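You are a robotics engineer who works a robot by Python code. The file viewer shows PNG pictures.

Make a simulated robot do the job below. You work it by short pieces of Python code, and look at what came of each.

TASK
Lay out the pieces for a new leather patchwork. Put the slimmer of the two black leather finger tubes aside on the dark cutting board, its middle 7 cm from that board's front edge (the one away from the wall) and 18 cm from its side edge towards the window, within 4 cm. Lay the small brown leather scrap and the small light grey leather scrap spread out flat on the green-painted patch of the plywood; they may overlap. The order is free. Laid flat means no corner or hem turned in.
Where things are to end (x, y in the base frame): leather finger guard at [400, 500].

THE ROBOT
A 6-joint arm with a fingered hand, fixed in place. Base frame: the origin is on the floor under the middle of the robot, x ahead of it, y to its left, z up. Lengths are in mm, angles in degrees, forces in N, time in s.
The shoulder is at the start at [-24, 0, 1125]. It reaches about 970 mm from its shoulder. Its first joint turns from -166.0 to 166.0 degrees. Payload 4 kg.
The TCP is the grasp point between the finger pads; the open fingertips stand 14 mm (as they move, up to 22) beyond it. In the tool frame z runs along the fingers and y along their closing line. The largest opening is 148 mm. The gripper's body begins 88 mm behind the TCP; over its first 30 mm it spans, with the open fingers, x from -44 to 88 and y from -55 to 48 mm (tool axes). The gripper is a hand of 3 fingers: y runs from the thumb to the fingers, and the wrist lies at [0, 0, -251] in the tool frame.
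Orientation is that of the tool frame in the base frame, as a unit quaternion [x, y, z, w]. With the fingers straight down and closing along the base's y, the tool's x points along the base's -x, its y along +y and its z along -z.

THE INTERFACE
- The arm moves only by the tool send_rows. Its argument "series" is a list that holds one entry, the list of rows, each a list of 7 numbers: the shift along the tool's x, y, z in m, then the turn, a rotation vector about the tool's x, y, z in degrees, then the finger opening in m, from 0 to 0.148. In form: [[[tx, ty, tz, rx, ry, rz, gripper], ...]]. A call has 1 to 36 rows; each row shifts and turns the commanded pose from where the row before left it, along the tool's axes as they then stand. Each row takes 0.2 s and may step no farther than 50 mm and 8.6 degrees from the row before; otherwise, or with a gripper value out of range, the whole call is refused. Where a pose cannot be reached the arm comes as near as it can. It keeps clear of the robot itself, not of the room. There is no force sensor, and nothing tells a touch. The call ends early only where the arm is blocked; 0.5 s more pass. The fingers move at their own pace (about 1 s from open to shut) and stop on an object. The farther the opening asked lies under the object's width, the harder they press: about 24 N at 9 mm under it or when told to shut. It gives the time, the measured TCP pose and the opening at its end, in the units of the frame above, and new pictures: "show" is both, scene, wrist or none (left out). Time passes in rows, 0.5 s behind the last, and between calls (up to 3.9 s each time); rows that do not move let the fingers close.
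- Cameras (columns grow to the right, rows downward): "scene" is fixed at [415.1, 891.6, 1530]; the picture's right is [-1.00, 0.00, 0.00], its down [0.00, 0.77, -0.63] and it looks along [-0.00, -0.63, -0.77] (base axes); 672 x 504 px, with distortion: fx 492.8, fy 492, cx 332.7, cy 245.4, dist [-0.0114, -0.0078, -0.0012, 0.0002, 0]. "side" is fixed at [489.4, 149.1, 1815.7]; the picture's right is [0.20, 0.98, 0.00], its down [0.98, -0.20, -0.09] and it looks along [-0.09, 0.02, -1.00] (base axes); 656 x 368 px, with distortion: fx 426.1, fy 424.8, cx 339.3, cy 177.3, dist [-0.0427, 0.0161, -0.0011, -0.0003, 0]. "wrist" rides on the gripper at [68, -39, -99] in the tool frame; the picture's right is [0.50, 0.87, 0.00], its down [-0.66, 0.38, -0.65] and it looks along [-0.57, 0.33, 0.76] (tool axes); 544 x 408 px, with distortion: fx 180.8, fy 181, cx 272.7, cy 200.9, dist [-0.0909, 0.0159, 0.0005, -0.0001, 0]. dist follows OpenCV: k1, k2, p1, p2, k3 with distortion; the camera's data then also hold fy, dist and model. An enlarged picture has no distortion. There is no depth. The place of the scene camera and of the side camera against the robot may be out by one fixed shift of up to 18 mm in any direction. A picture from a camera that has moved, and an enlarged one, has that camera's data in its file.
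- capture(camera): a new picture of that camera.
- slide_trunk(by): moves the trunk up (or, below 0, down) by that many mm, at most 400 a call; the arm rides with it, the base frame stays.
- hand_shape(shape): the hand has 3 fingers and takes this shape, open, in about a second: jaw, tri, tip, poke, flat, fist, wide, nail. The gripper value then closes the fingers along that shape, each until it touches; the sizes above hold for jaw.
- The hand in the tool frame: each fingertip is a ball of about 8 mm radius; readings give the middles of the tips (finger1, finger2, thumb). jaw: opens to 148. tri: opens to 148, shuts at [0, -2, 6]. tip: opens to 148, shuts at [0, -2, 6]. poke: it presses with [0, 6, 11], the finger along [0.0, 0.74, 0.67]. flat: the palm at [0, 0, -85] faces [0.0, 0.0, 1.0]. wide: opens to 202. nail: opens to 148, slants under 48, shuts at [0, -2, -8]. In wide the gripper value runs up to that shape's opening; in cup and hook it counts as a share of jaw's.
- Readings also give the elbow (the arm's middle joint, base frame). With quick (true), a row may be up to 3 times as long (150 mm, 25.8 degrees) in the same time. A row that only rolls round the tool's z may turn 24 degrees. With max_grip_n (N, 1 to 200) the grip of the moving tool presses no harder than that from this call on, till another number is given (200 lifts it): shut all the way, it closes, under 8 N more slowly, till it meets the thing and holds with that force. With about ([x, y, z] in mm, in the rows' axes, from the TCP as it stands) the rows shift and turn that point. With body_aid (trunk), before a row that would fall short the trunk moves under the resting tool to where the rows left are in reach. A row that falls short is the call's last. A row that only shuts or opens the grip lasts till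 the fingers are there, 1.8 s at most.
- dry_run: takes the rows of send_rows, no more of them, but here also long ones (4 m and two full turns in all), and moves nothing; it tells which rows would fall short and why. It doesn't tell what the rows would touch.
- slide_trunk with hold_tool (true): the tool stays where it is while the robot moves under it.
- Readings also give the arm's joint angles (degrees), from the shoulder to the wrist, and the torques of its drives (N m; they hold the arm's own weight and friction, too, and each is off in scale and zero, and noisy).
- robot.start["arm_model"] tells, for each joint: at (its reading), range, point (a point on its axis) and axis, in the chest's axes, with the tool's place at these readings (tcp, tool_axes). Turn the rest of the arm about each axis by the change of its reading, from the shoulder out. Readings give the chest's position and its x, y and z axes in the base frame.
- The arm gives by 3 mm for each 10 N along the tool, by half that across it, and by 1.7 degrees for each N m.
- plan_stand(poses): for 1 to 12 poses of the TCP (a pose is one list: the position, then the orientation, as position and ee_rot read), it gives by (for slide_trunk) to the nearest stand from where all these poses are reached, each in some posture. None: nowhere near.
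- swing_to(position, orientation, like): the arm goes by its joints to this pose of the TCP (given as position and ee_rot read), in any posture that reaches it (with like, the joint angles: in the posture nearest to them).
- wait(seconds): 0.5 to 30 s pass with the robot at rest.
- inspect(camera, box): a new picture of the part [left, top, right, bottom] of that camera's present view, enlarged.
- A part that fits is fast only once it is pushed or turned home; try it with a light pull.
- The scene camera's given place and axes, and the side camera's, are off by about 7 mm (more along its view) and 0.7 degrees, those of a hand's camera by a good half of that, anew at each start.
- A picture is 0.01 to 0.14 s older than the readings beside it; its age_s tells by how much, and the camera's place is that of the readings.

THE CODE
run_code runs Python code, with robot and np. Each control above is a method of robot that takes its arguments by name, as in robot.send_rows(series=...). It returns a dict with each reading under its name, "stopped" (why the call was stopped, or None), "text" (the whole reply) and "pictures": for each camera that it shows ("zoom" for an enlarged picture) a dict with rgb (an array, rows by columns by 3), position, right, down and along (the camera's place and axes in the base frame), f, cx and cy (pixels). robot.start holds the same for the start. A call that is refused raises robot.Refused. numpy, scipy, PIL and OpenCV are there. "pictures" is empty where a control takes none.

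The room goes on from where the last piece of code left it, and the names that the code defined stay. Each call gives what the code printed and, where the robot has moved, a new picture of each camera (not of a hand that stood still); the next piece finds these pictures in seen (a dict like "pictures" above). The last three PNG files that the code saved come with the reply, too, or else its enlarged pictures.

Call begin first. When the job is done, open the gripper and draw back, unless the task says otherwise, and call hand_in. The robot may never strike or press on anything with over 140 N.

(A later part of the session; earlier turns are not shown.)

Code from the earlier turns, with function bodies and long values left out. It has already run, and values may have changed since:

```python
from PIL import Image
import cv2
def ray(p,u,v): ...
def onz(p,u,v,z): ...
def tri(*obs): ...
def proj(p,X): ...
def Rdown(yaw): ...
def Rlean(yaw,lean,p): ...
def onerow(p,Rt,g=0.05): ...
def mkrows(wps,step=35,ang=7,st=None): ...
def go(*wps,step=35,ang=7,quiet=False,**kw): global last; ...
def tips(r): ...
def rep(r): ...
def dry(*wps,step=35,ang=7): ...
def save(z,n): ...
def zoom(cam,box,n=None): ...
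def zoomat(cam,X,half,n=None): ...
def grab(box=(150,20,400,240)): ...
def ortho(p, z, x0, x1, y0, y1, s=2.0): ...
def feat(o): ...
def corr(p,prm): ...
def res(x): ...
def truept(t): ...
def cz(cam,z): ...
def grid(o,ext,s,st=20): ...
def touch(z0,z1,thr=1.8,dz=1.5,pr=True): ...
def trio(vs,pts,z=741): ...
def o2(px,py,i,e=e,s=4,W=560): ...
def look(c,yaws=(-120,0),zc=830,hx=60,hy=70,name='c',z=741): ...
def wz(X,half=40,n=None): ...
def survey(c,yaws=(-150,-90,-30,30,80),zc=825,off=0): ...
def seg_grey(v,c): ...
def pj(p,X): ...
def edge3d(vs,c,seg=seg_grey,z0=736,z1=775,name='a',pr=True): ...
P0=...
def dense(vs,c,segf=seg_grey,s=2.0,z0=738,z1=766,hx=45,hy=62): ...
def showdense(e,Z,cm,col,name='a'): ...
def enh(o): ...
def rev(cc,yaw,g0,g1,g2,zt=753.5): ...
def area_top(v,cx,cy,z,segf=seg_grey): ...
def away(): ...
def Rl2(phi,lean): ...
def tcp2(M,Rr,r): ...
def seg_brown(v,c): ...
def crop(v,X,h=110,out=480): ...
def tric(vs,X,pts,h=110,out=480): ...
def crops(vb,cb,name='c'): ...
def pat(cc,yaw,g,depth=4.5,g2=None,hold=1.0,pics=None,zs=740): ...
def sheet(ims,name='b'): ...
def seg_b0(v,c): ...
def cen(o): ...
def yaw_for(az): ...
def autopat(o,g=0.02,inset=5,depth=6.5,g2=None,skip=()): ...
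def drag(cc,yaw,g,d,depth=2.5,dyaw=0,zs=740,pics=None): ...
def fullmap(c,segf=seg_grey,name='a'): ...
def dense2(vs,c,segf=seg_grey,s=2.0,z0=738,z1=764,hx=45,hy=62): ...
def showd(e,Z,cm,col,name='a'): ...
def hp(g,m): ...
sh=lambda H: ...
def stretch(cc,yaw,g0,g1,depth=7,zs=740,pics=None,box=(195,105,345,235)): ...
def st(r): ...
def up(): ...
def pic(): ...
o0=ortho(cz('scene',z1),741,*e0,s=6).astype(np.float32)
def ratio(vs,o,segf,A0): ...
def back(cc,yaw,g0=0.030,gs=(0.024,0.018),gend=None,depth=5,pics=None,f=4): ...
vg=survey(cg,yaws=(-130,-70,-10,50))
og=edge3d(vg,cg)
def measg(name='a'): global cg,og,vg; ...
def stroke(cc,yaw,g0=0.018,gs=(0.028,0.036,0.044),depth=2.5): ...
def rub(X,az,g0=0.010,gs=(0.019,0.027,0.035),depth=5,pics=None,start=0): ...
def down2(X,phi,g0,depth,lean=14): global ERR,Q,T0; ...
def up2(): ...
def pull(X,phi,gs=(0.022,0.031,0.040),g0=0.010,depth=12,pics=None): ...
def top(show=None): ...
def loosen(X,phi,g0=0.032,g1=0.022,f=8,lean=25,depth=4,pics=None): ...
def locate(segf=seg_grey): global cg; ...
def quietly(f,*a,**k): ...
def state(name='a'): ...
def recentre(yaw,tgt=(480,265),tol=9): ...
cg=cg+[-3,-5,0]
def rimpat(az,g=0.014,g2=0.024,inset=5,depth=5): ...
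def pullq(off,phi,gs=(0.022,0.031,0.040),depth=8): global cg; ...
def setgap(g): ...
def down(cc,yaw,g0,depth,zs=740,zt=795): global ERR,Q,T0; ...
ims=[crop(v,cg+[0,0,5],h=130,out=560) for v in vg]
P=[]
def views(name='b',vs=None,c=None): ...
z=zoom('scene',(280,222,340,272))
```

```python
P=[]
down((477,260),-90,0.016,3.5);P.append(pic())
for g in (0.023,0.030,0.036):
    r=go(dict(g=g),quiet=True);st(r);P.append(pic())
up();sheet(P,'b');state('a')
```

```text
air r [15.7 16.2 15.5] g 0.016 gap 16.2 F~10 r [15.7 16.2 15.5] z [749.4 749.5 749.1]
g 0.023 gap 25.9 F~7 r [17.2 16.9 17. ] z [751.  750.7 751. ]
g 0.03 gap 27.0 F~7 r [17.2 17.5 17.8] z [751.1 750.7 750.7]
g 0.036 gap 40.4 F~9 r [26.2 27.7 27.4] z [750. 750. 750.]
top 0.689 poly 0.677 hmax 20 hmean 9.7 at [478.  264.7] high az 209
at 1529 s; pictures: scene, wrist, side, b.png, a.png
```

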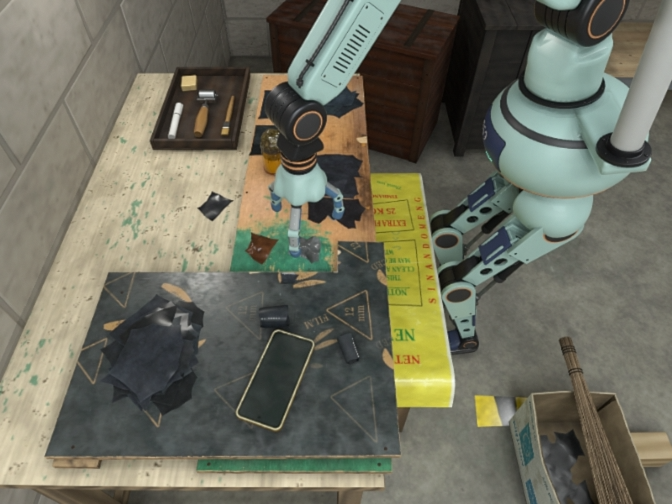

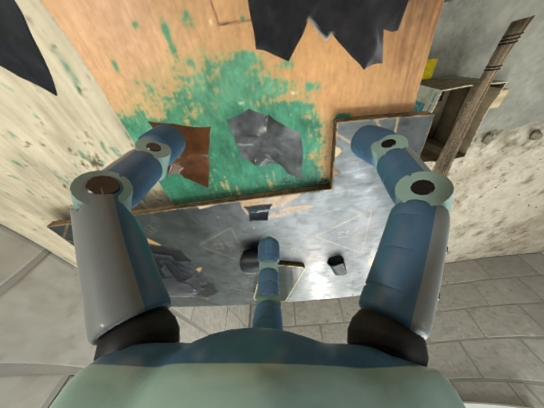

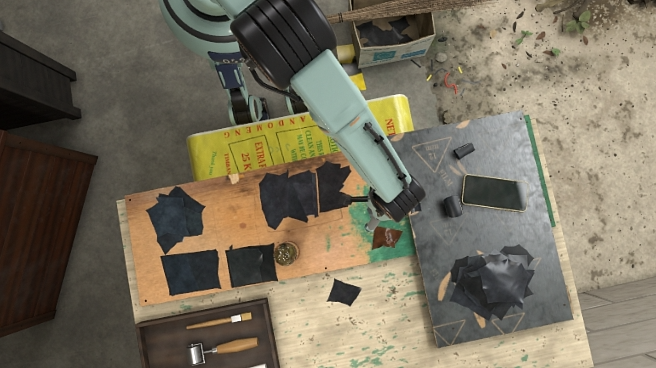

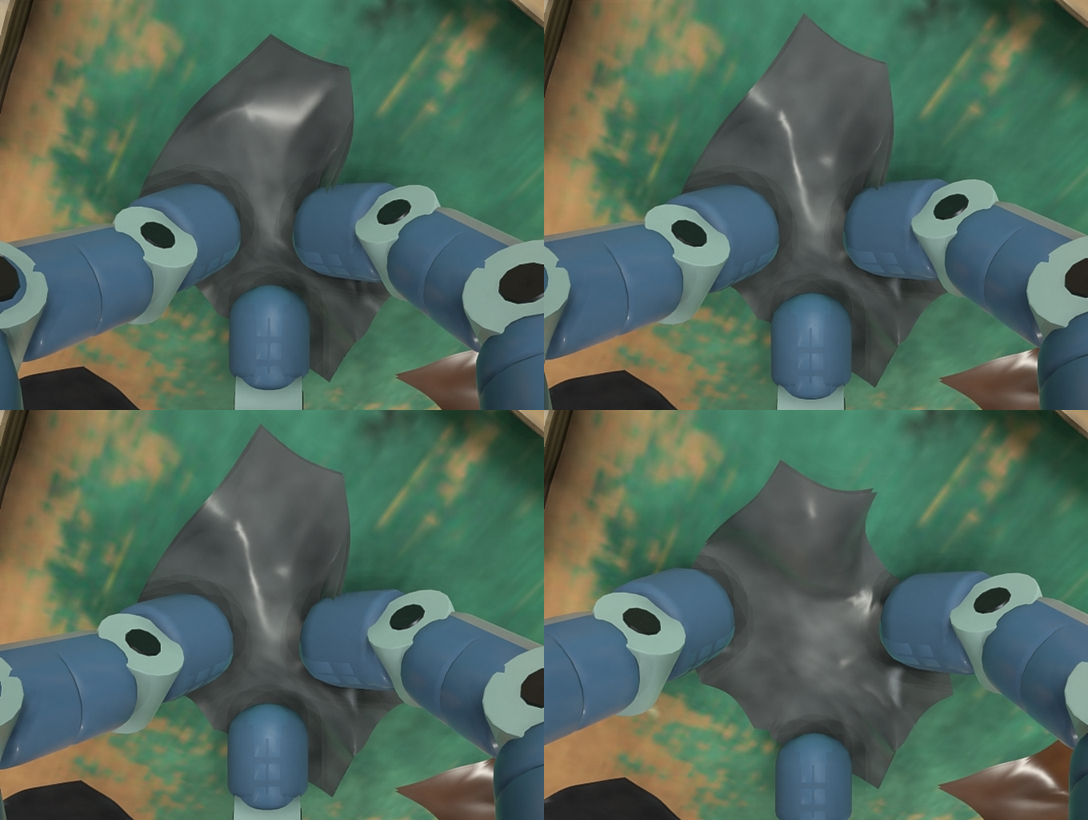

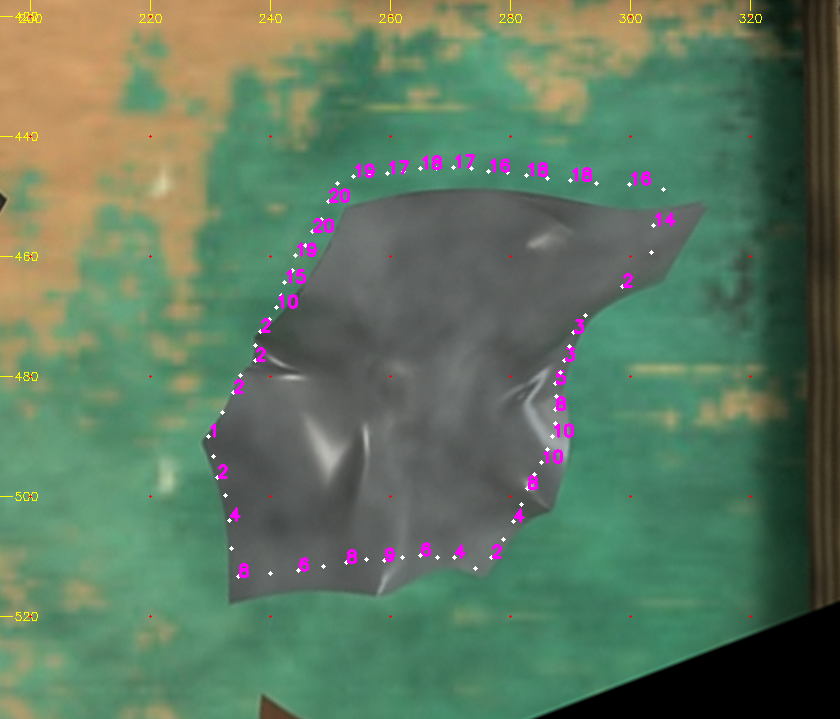

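```python
import os
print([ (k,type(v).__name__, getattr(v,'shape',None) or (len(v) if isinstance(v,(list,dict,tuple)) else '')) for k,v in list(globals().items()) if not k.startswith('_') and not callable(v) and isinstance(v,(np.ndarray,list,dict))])
print(os.getcwd(),os.listdir('.'))
views()
```

```text
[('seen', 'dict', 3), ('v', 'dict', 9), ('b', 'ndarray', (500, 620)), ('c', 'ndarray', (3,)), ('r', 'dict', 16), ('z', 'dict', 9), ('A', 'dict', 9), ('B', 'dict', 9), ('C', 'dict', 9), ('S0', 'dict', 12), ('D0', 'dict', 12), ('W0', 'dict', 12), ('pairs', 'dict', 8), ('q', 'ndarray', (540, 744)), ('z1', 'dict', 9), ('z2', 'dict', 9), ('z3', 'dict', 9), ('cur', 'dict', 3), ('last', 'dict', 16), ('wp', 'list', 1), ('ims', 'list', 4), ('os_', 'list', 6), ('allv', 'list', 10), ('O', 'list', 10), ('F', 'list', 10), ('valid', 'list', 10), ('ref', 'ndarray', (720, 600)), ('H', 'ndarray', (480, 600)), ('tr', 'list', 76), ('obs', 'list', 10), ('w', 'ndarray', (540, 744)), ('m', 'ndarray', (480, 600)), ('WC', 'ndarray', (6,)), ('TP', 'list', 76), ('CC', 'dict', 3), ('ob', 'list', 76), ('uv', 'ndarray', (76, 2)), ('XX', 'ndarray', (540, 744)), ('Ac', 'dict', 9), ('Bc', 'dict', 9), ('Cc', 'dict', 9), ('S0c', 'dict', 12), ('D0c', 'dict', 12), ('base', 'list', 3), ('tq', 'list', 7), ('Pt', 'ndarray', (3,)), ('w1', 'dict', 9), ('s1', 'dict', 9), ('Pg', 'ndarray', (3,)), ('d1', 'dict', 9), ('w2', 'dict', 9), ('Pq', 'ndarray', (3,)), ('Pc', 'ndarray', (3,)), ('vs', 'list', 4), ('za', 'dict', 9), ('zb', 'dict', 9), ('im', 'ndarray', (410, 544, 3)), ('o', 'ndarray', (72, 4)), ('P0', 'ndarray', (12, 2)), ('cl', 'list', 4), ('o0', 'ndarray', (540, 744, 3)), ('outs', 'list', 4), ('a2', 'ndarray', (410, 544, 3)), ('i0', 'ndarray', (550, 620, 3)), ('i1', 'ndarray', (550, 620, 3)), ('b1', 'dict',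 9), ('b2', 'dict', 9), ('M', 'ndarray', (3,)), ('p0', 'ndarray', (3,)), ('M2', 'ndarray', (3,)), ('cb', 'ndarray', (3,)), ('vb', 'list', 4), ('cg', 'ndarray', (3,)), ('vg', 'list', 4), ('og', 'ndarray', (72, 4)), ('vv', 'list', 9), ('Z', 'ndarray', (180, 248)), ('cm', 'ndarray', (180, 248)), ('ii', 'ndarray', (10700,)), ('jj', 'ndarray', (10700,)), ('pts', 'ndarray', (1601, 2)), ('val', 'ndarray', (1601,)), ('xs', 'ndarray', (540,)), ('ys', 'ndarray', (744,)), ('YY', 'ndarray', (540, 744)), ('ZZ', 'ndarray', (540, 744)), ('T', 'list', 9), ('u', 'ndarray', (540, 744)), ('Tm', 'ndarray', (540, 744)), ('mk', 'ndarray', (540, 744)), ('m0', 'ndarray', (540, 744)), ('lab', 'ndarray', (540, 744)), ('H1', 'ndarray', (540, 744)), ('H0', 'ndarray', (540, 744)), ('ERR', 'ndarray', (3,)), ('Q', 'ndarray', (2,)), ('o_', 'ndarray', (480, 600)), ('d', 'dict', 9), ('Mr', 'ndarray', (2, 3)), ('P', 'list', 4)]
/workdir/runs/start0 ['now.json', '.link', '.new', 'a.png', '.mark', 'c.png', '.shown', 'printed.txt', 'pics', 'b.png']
at 1529 s; pictures: b.png
```

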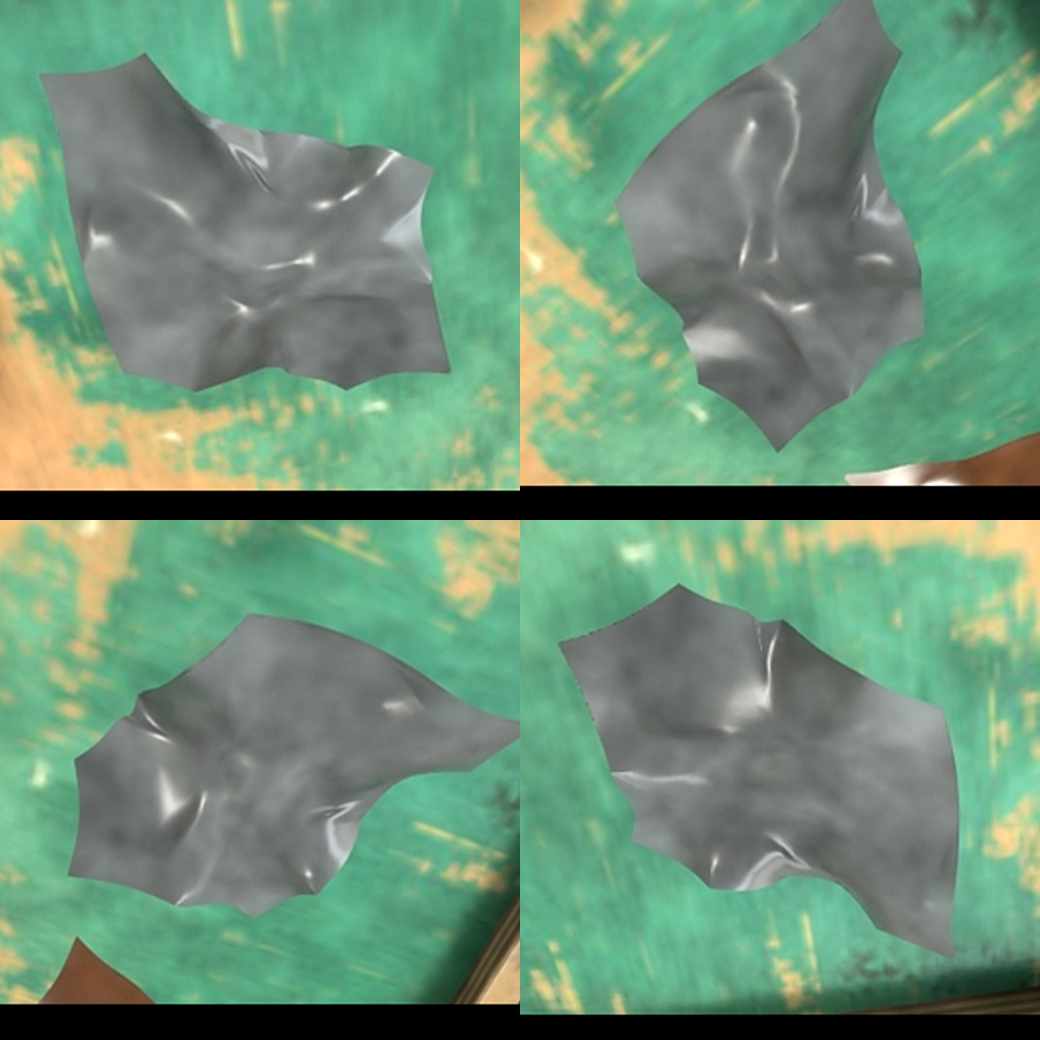

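```python
print(P0, cv2.contourArea(P0.astype(np.float32)))
print(np.linalg.norm(np.roll(P0,-1,0)-P0,axis=1))
Image.fromarray(o0.astype(np.uint8)).save('c.png')
print(og.round(1)[:, :3].tolist())
```

```text
[[ 444.  -166. ]
 [ 454.  -144. ]
 [ 476.  -131. ]
 [ 475.5 -110. ]
 [ 464.   -87. ]
 [ 460.   -67. ]
 [ 443.   -57. ]
 [ 423.   -78. ]
 [ 404.5  -98. ]
 [ 402.5 -114. ]
 [ 406.  -137. ]
 [ 421.  -158. ]] 5207.75
[24.2 25.6 21.  25.7 20.4 19.7 29.  27.2 16.1 23.3 25.8 24.4]
[[509.7, 265.0, 746.0], [510.1, 267.9, 743.5], [510.2, 270.8, 744.0], [512.0, 274.3, 742.5], [510.1, 276.9, 742.5], [507.1, 278.9, 742.5], [504.1, 280.5, 743.5], [501.4, 281.9, 745.0], [498.7, 283.0, 748.5], [496.3, 284.1, 751.0], [494.2, 285.3, 750.5], [492.1, 286.3, 749.5], [490.0, 287.1, 749.5], [487.8, 287.6, 749.0], [485.4, 287.5, 748.5], [483.3, 287.7, 747.0], [481.2, 287.6, 745.0], [479.3, 288.4, 743.5], [477.2, 289.0, 743.0], [475.0, 289.9, 743.0], [472.7, 290.6, 743.0], [469.8, 292.5, 742.0], [464.9, 298.8, 742.5], [459.3, 303.5, 748.5], [454.7, 303.9, 753.5], [448.8, 305.5, 757.0], [448.0, 299.8, 756.5], [447.9, 294.3, 758.5], [447.3, 290.0, 758.5], [446.9, 286.2, 759.5], [446.5, 282.7, 758.0], [445.9, 279.6, 757.5], [445.7, 276.4, 756.5], [445.3, 273.5, 756.5], [445.2, 270.6, 757.0], [445.3, 267.8, 756.5], [445.2, 265.0, 757.5], [445.8, 262.2, 757.0], [446.2, 259.5, 757.0], [446.3, 256.7, 758.0], [446.7, 253.9, 759.0], [447.8, 251.2, 759.5], [450.8, 249.7, 760.0], [453.9, 248.6, 760.0], [455.8, 247.0, 759.5], [458.1, 245.9, 759.0], [459.9, 244.3, 759.0], [462.3, 243.7, 757.0], [464.2, 242.5, 755.0], [466.4, 241.9, 752.0], [468.5, 241.0, 749.5], [470.5, 239.9, 746.0], [472.5, 238.4, 742.5], [474.8, 237.6, 742.0], [477.2, 237.5, 742.5], [479.8, 235.1, 742.0], [482.7, 234.0, 742.5], [486.0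, 232.1, 742.0], [490.0, 229.7, 741.0], [493.3, 230.5, 742.5], [496.7, 231.2, 742.5], [499.9, 232.6, 743.5], [503.9, 233.2, 744.5], [508.7, 233.5, 745.5], [513.2, 234.8, 747.5], [512.8, 240.0, 746.5], [512.3, 244.7, 746.0], [511.7, 248.9, 747.0], [511.0, 252.7, 748.5], [510.5, 256.0, 750.0], [510.7, 259.1, 749.0], [510.1, 262.1, 747.0]]
at 1529 s; pictures: c.png
```

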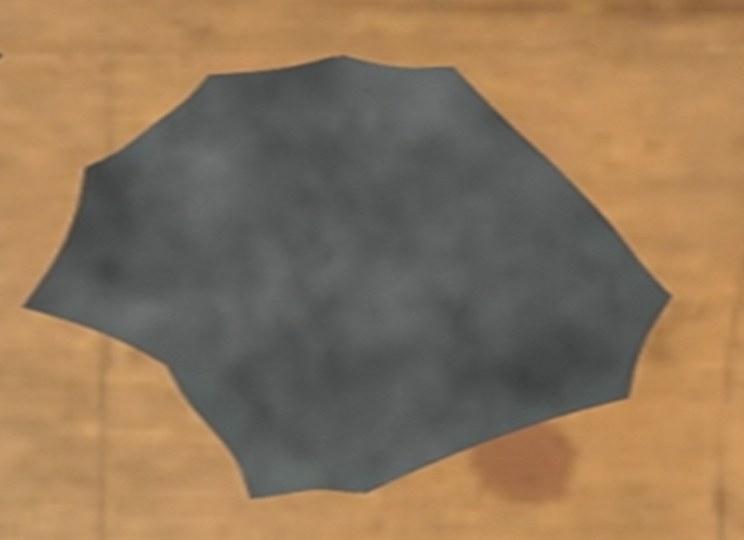

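```python
P=[]
down((476,267),-5,0.022,4);P.append(pic())
for g in (0.028,0.033,0.037):
    r=go(dict(g=g),quiet=True);st(r);P.append(pic())
up();sheet(P,'b');state('a')
```

```text
air r [17.9 18.5 18.9] g 0.022 gap 22.9 F~10 r [19.  18.5 18.9] z [749.8 749.8 749.9]
g 0.028 gap 29.4 F~8 r [19.6 20.  21. ] z [749.3 749.4 749.7]
g 0.033 gap 35.5 F~8 r [23.6 23.7 26.3] z [749.4 750.  749.5]
g 0.037 gap 35.0 F~9 r [23.6 23.7 25. ] z [749.4 750.  748.5]
top 0.718 poly 0.725 hmax 12 hmean 4.7 at [477.2 267.6] high az 80
at 1553 s; pictures: scene, wrist, side, b.png, a.png
```

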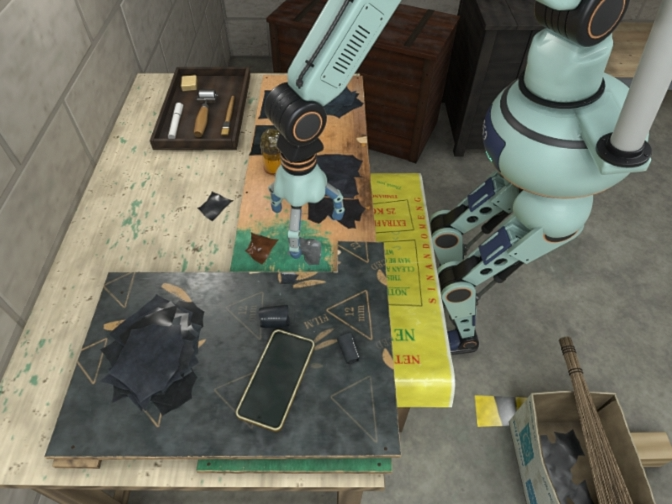

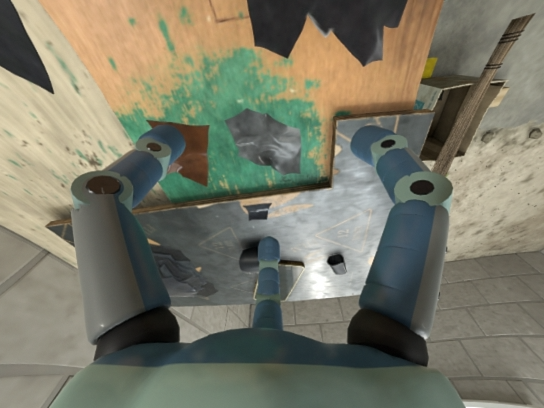

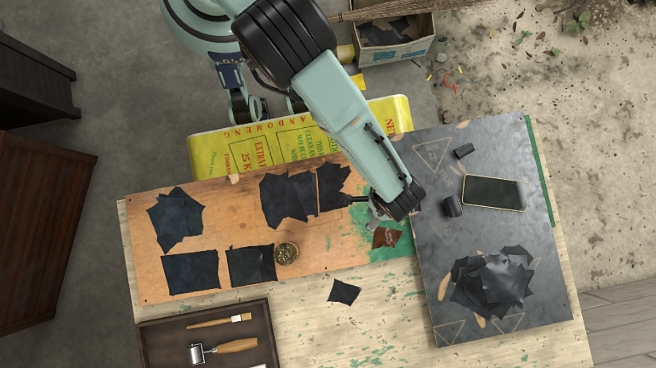

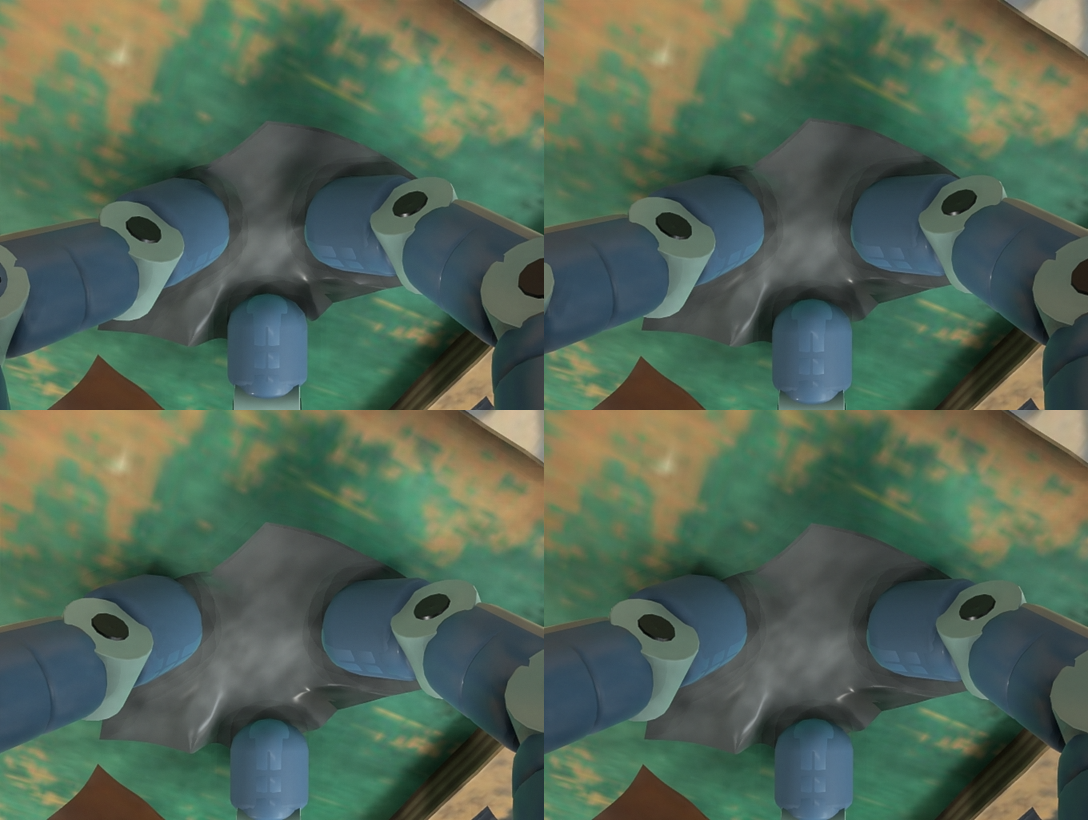

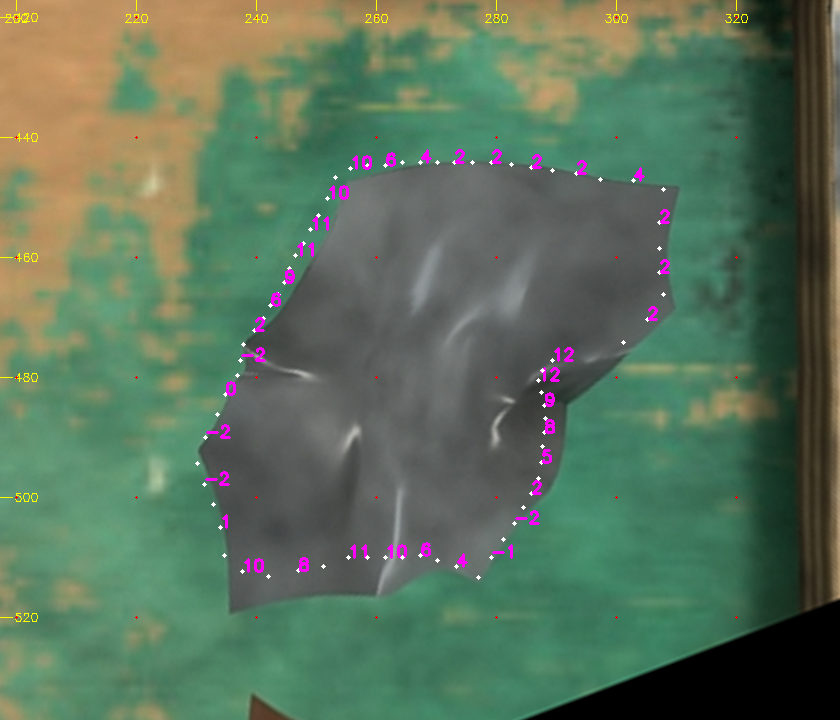

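```python
def spread(cc,yaw,g0,depth,rmax,dg=0.005,gmax=0.06,P=None,hold=0):
    down(cc,yaw,g0,depth)
    if P is not None: P.append(pic())
    g=g0
    while g<gmax:
        g+=dg;r=go(dict(g=g),quiet=True);st(r)
        rr=np.linalg.norm(np.array(r['fingertips'])[:,:2],axis=1)
        if rr.max()>=rmax: break
    if hold: robot.wait(seconds=hold)
    if P is not None: P.append(pic())
    up()
P=[]
spread((477,266),0,0.022,9,28,P=P,hold=2)
sheet(P,'b');state('a')
```

```text
air r [17.  16.8 18.8] g 0.022 gap 24.6 F~22 r [19.2 18.6 18.6] z [749.2 749.2 749. ]
g 0.027 gap 27.3 F~21 r [19.9 20.2 18.7] z [749.1 748.7 748.9]
g 0.032 gap 32.7 F~18 r [19.8 19.3 21.2] z [750.2 750.  750.6]
g 0.037 gap 34.9 F~20 r [22.5 21.4 23.2] z [749.8 749.  749.3]
g 0.041999999999999996 gap 44.0 F~21 r [26.7 29.7 30.2] z [749.6 749.  749.1]
top 0.767 poly 0.758 hmax 14 hmean 5.5 at [477.8 264.8] high az 82
at 1581 s; pictures: scene, wrist, side, b.png, a.png
```

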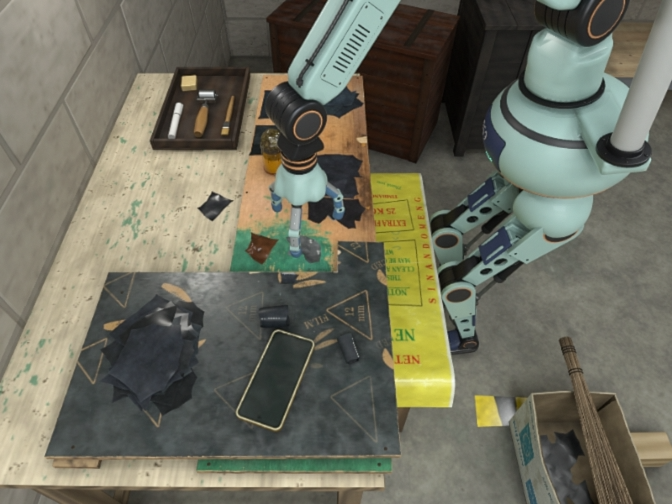

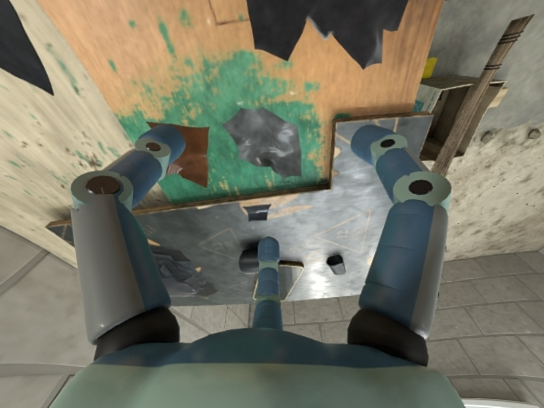

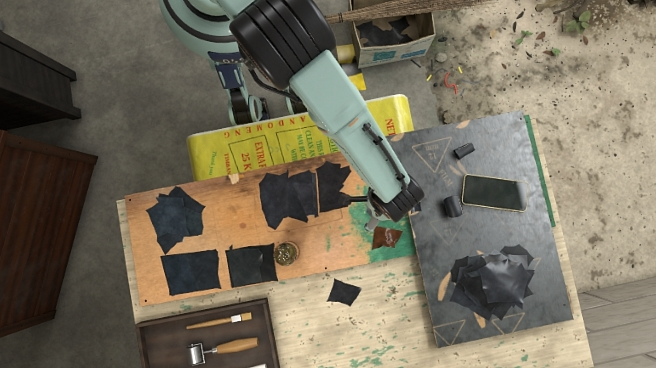

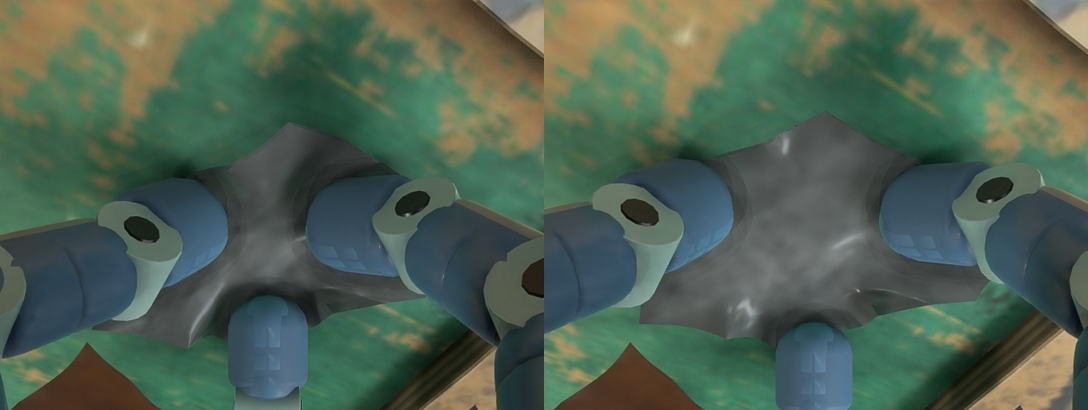

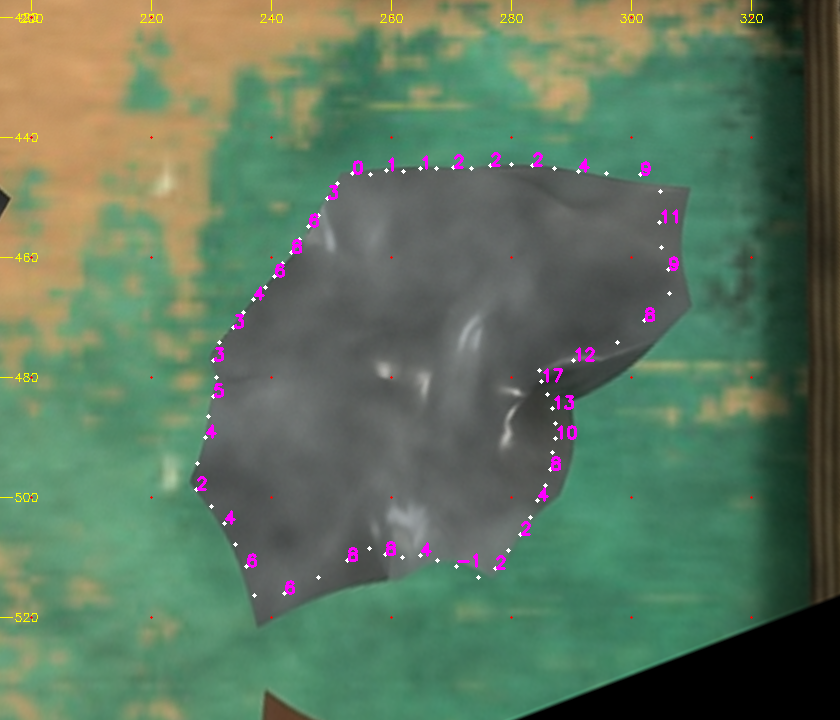

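```python
P=[]
spread((477,262),-76,0.020,9,26.5,P=P,hold=2)
sheet(P,'b');state('a')
```

```text
air r [17.9 19.  17.4] g 0.02 gap 21.7 F~17 r [17.8 19.  17.4] z [749.7 749.9 748.7]
g 0.025 gap 25.5 F~16 r [18.3 19.  19.3] z [748.8 749.4 749.4]
g 0.030000000000000002 gap 31.3 F~16 r [21.  19.7 20. ] z [751.  750.6 750.6]
g 0.035 gap 36.4 F~17 r [25.5 24.7 24.9] z [750.2 749.9 749.2]
g 0.04 gap 48.2 F~19 r [30.6 31.6 38.1] z [751.3 751.3 749.9]
top 0.789 poly 0.793 hmax 12 hmean 4.0 at [480.  263.9] high az 135
at 1610 s; pictures: scene, wrist, side, b.png, a.png
```

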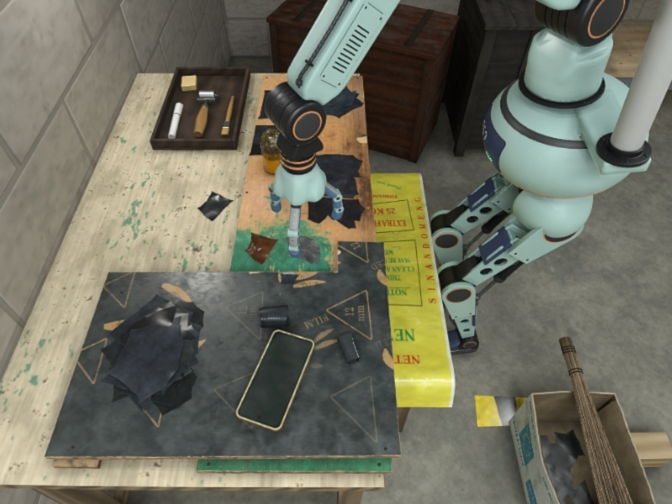

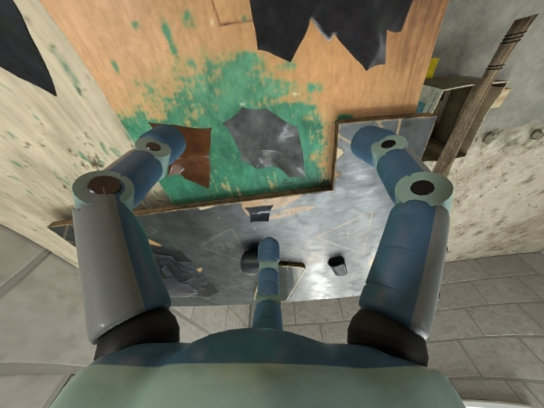

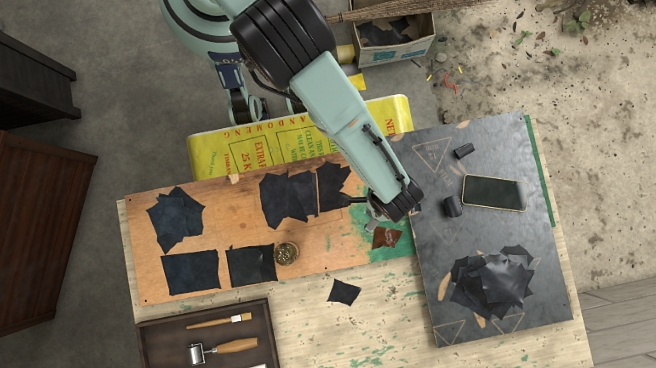

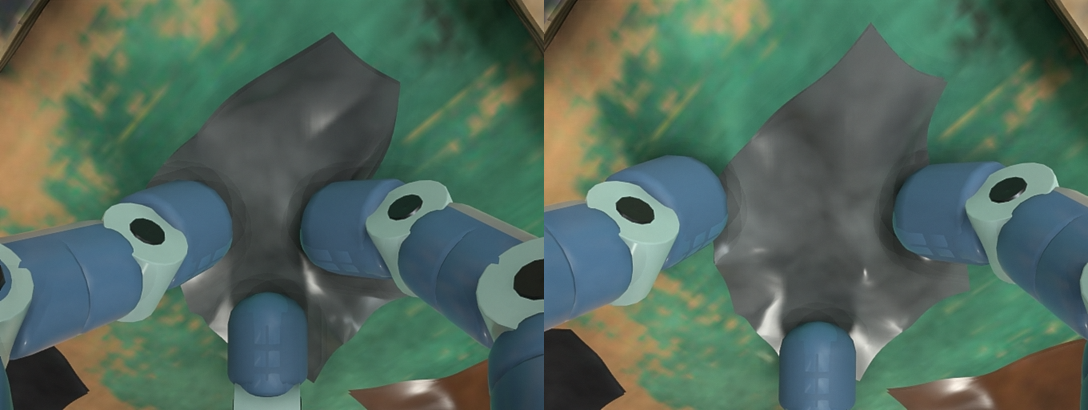

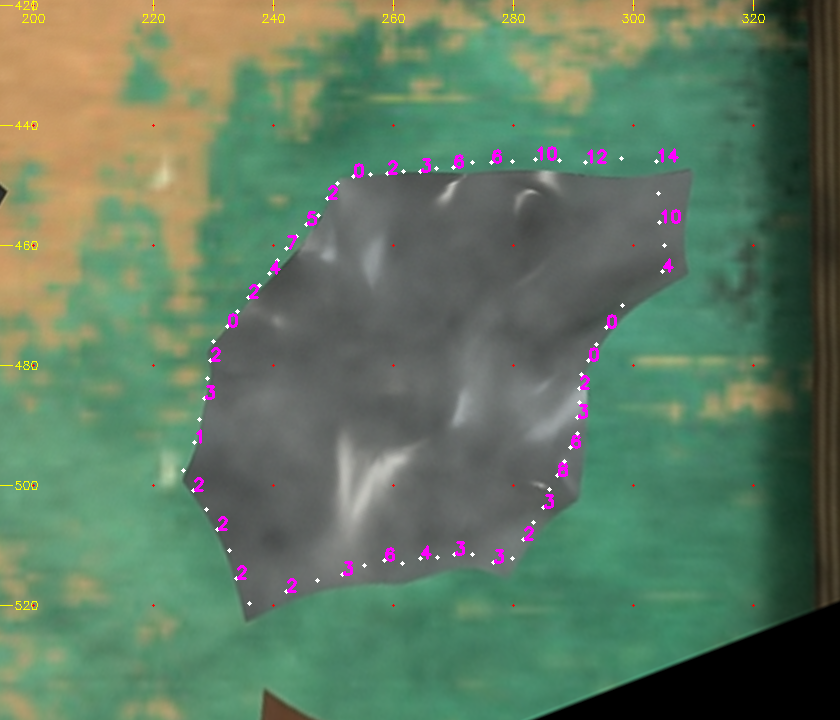

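```python
P=[]
spread((477,268),-22,0.024,9,27,P=P,hold=2)
sheet(P,'b');state('a')
```

```text
air r [19.5 20.1 19.7] g 0.024 gap 24.7 F~16 r [19.5 20.1 19.7] z [749.  749.1 749.4]
g 0.029 gap 29.6 F~15 r [19.8 20.8 21.1] z [749.8 748.6 749.1]
g 0.034 gap 34.4 F~14 r [21.6 22.2 22.3] z [748.3 748.3 748.8]
g 0.039 gap 40.8 F~16 r [26.9 26.9 27.9] z [749.7 749.8 749.8]
top 0.806 poly 0.808 hmax 10 hmean 3.9 at [479.2 262.3] high az 66
at 1637 s; pictures: scene, wrist, side, b.png, a.png
```

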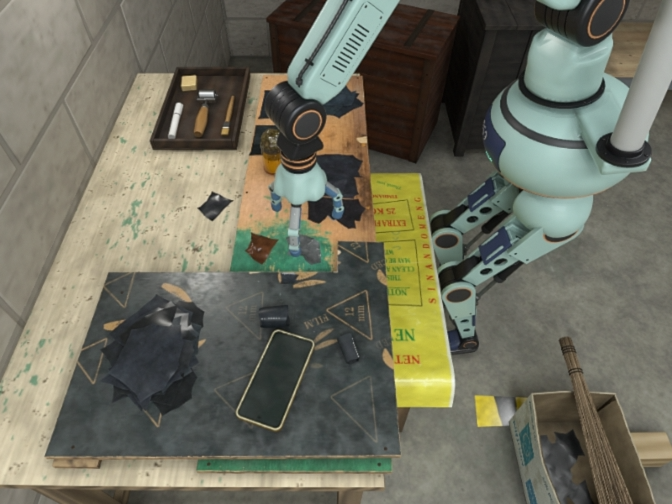

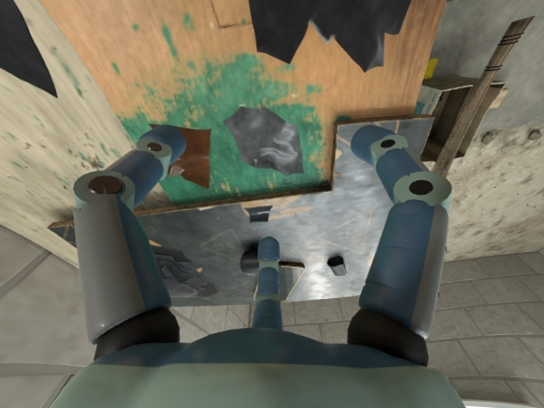

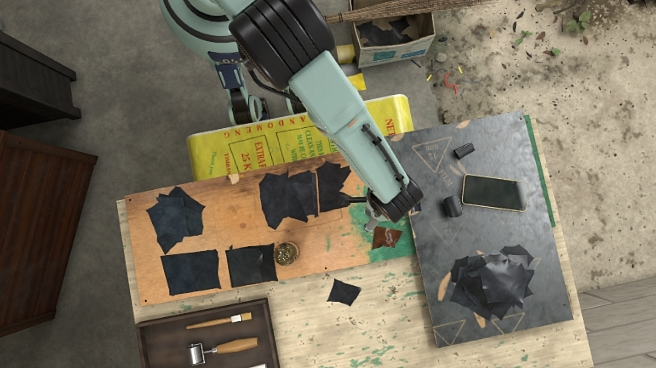

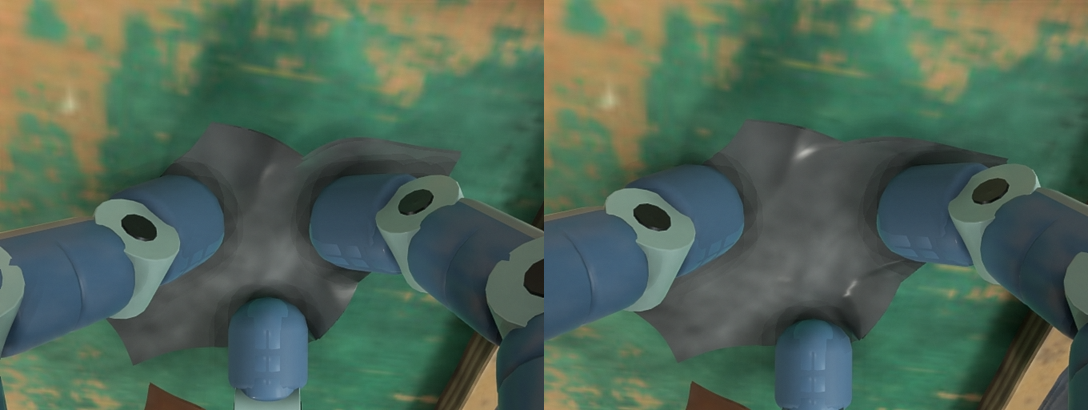

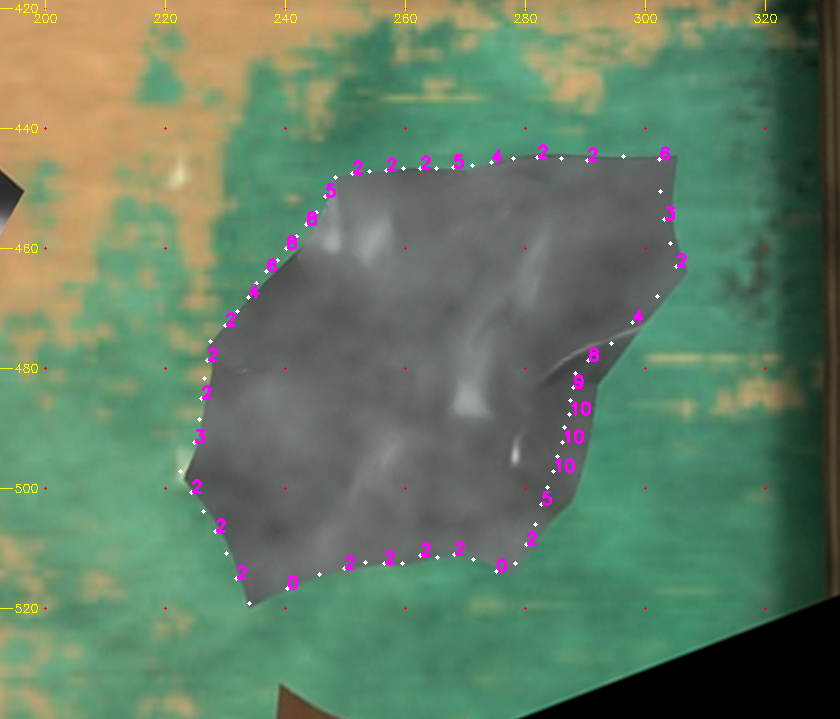

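```python
P=[]
spread((478,261),-100,0.024,9,26.5,P=P,hold=2)
sheet(P,'b');state('a')
```

```text
air r [20.1 19.9 20.3] g 0.024 gap 27.2 F~17 r [19.3 20.4 19.9] z [750.2 750.2 750.9]
g 0.029 gap 29.2 F~18 r [20.6 20.4 20.6] z [749.5 748.7 748.8]
g 0.034 gap 33.8 F~17 r [20.5 20.9 22. ] z [750.6 750.1 751.2]
g 0.039 gap 40.1 F~17 r [25.6 25.4 25.3] z [749.6 750.  749.6]
g 0.044 gap 46.5 F~19 r [30.1 29.8 31. ] z [749.8 749.5 748.3]
top 0.806 poly 0.798 hmax 12 hmean 4.7 at [479.6 263.7] high az 226
at 1666 s; pictures: scene, wrist, side, b.png, a.png
```

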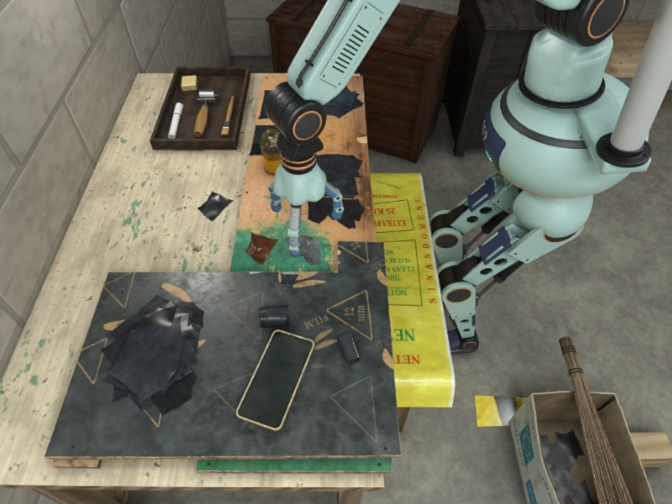

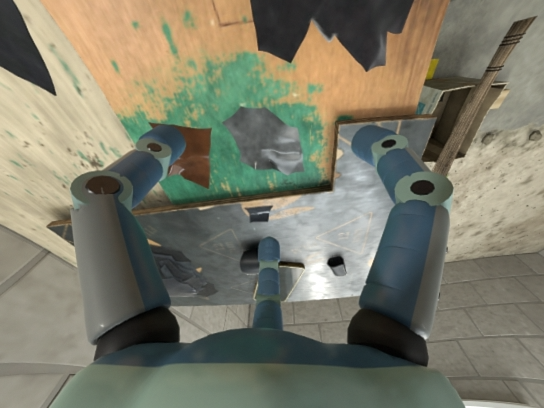

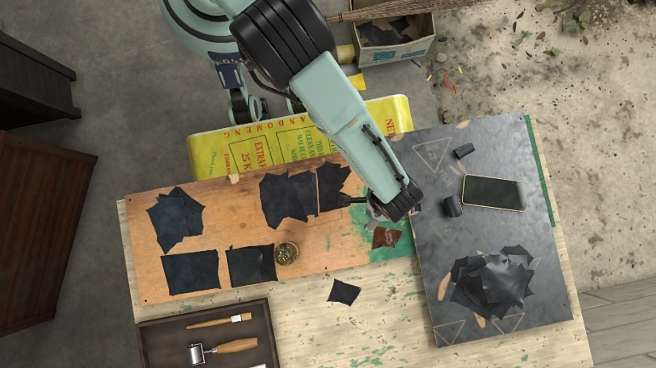

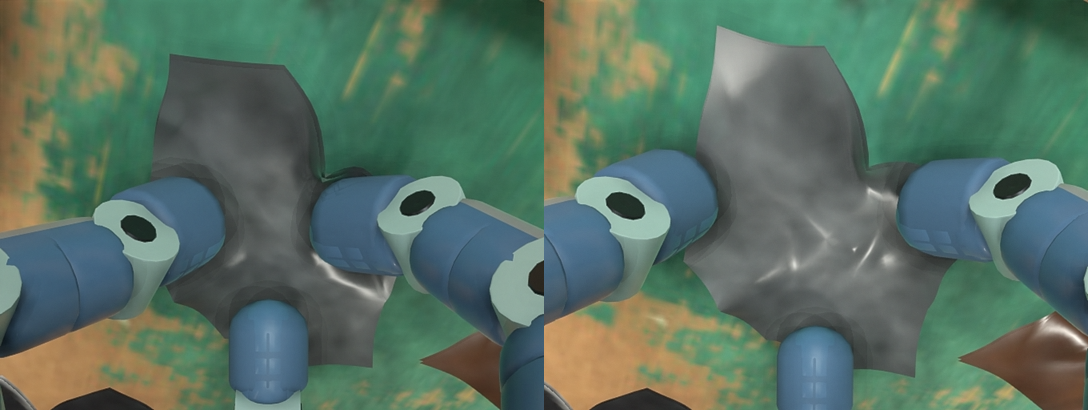

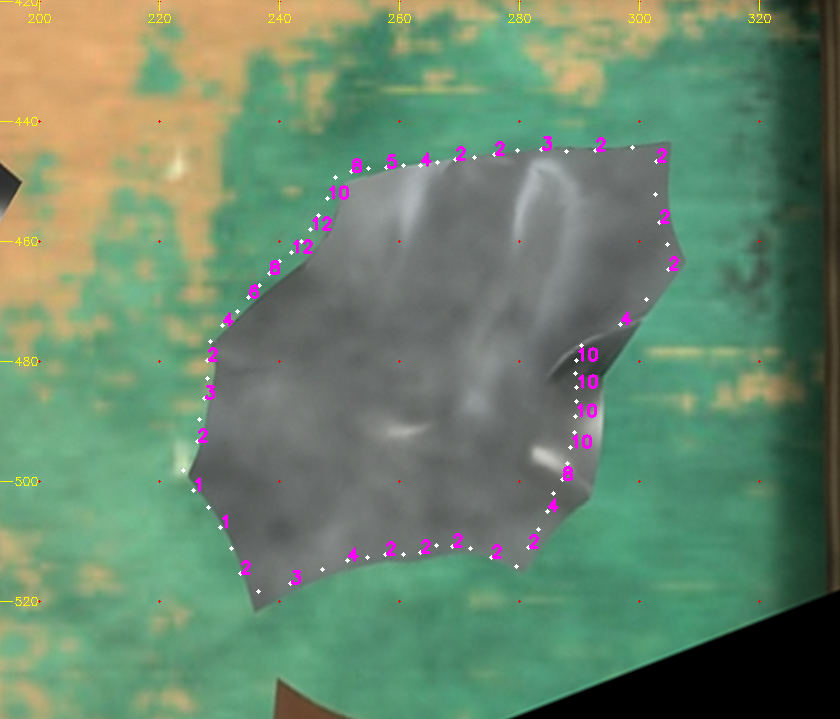

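```python
P=[]
spread((479,264),-48,0.022,9,26,P=P,hold=2)
sheet(P,'b');state('a')
```

```text
air r [18.5 19.1 19.2] g 0.022 gap 23.4 F~20 r [18.5 18.3 19.2] z [747.9 748.  748.6]
g 0.027 gap 27.2 F~17 r [19.5 20.  19.6] z [748.7 748.6 749.1]
g 0.032 gap 32.8 F~16 r [20.9 20.2 20.7] z [749.2 749.  749.2]
g 0.037 gap 39.0 F~18 r [25.5 25.1 26. ] z [750.1 749.9 749.6]
top 0.824 poly 0.834 hmax 8 hmean 2.1 at [479.5 262.5] high az 56
at 1693 s; pictures: scene, wrist, side, b.png, a.png
```

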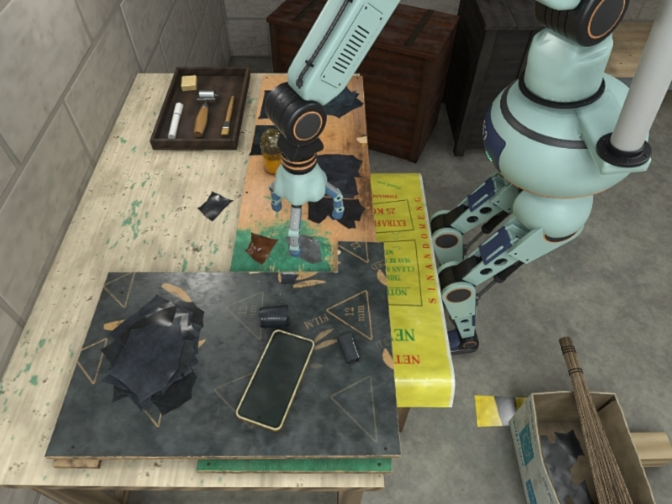

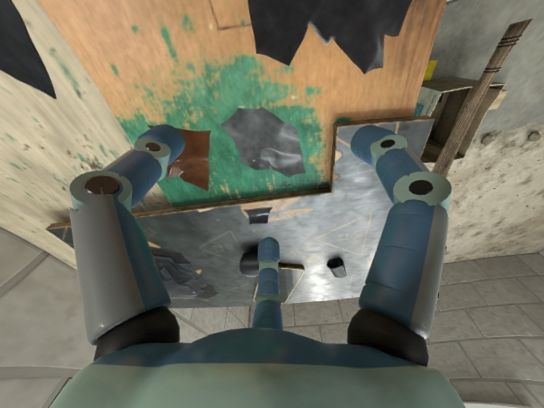

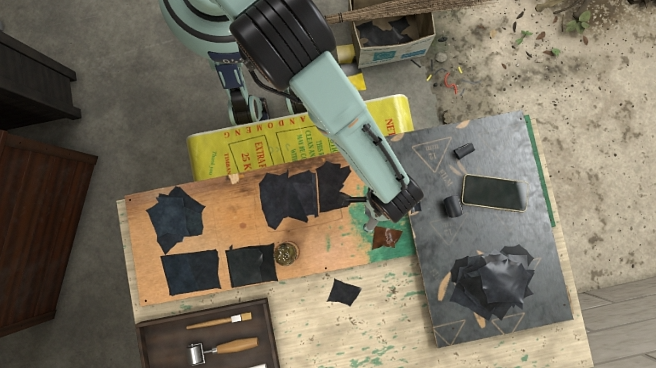

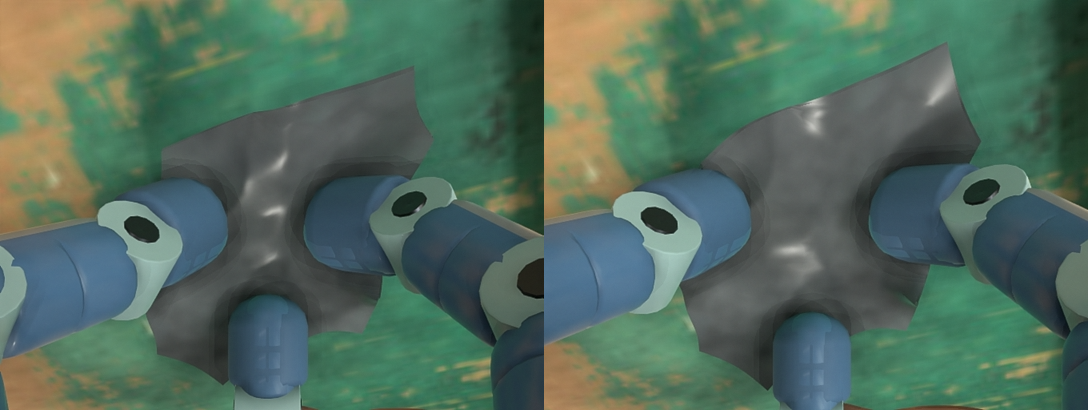

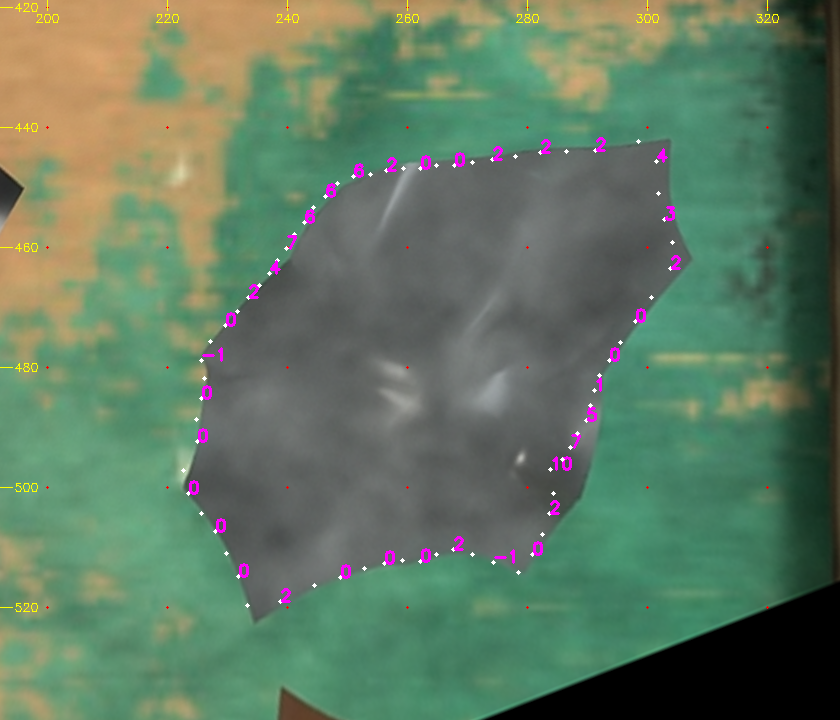

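```python
P=[]
spread((482,264),-100,0.030,9,27.5,P=P,hold=2,dg=0.004)
sheet(P,'b');state('a')
```

```text
air r [23.5 22.  23.2] g 0.03 gap 31.7 F~18 r [23.  22.6 23.2] z [749.  749.5 748.9]
g 0.034 gap 32.7 F~18 r [22.1 22.6 23.2] z [749.6 749.3 748.6]
g 0.038000000000000006 gap 38.8 F~16 r [24.4 24.7 24.6] z [748.4 749.8 750.3]
g 0.04200000000000001 gap 39.3 F~18 r [25.2 26.4 24.9] z [748.9 749.5 749. ]
g 0.04600000000000001 gap 54.1 F~20 r [40.5 30.8 34.5] z [749.7 749.7 748.8]
top 0.825 poly 0.832 hmax 9 hmean 2.9 at [477.9 260.8] high az 225
at 1723 s; pictures: scene, wrist, side, b.png, a.png
```

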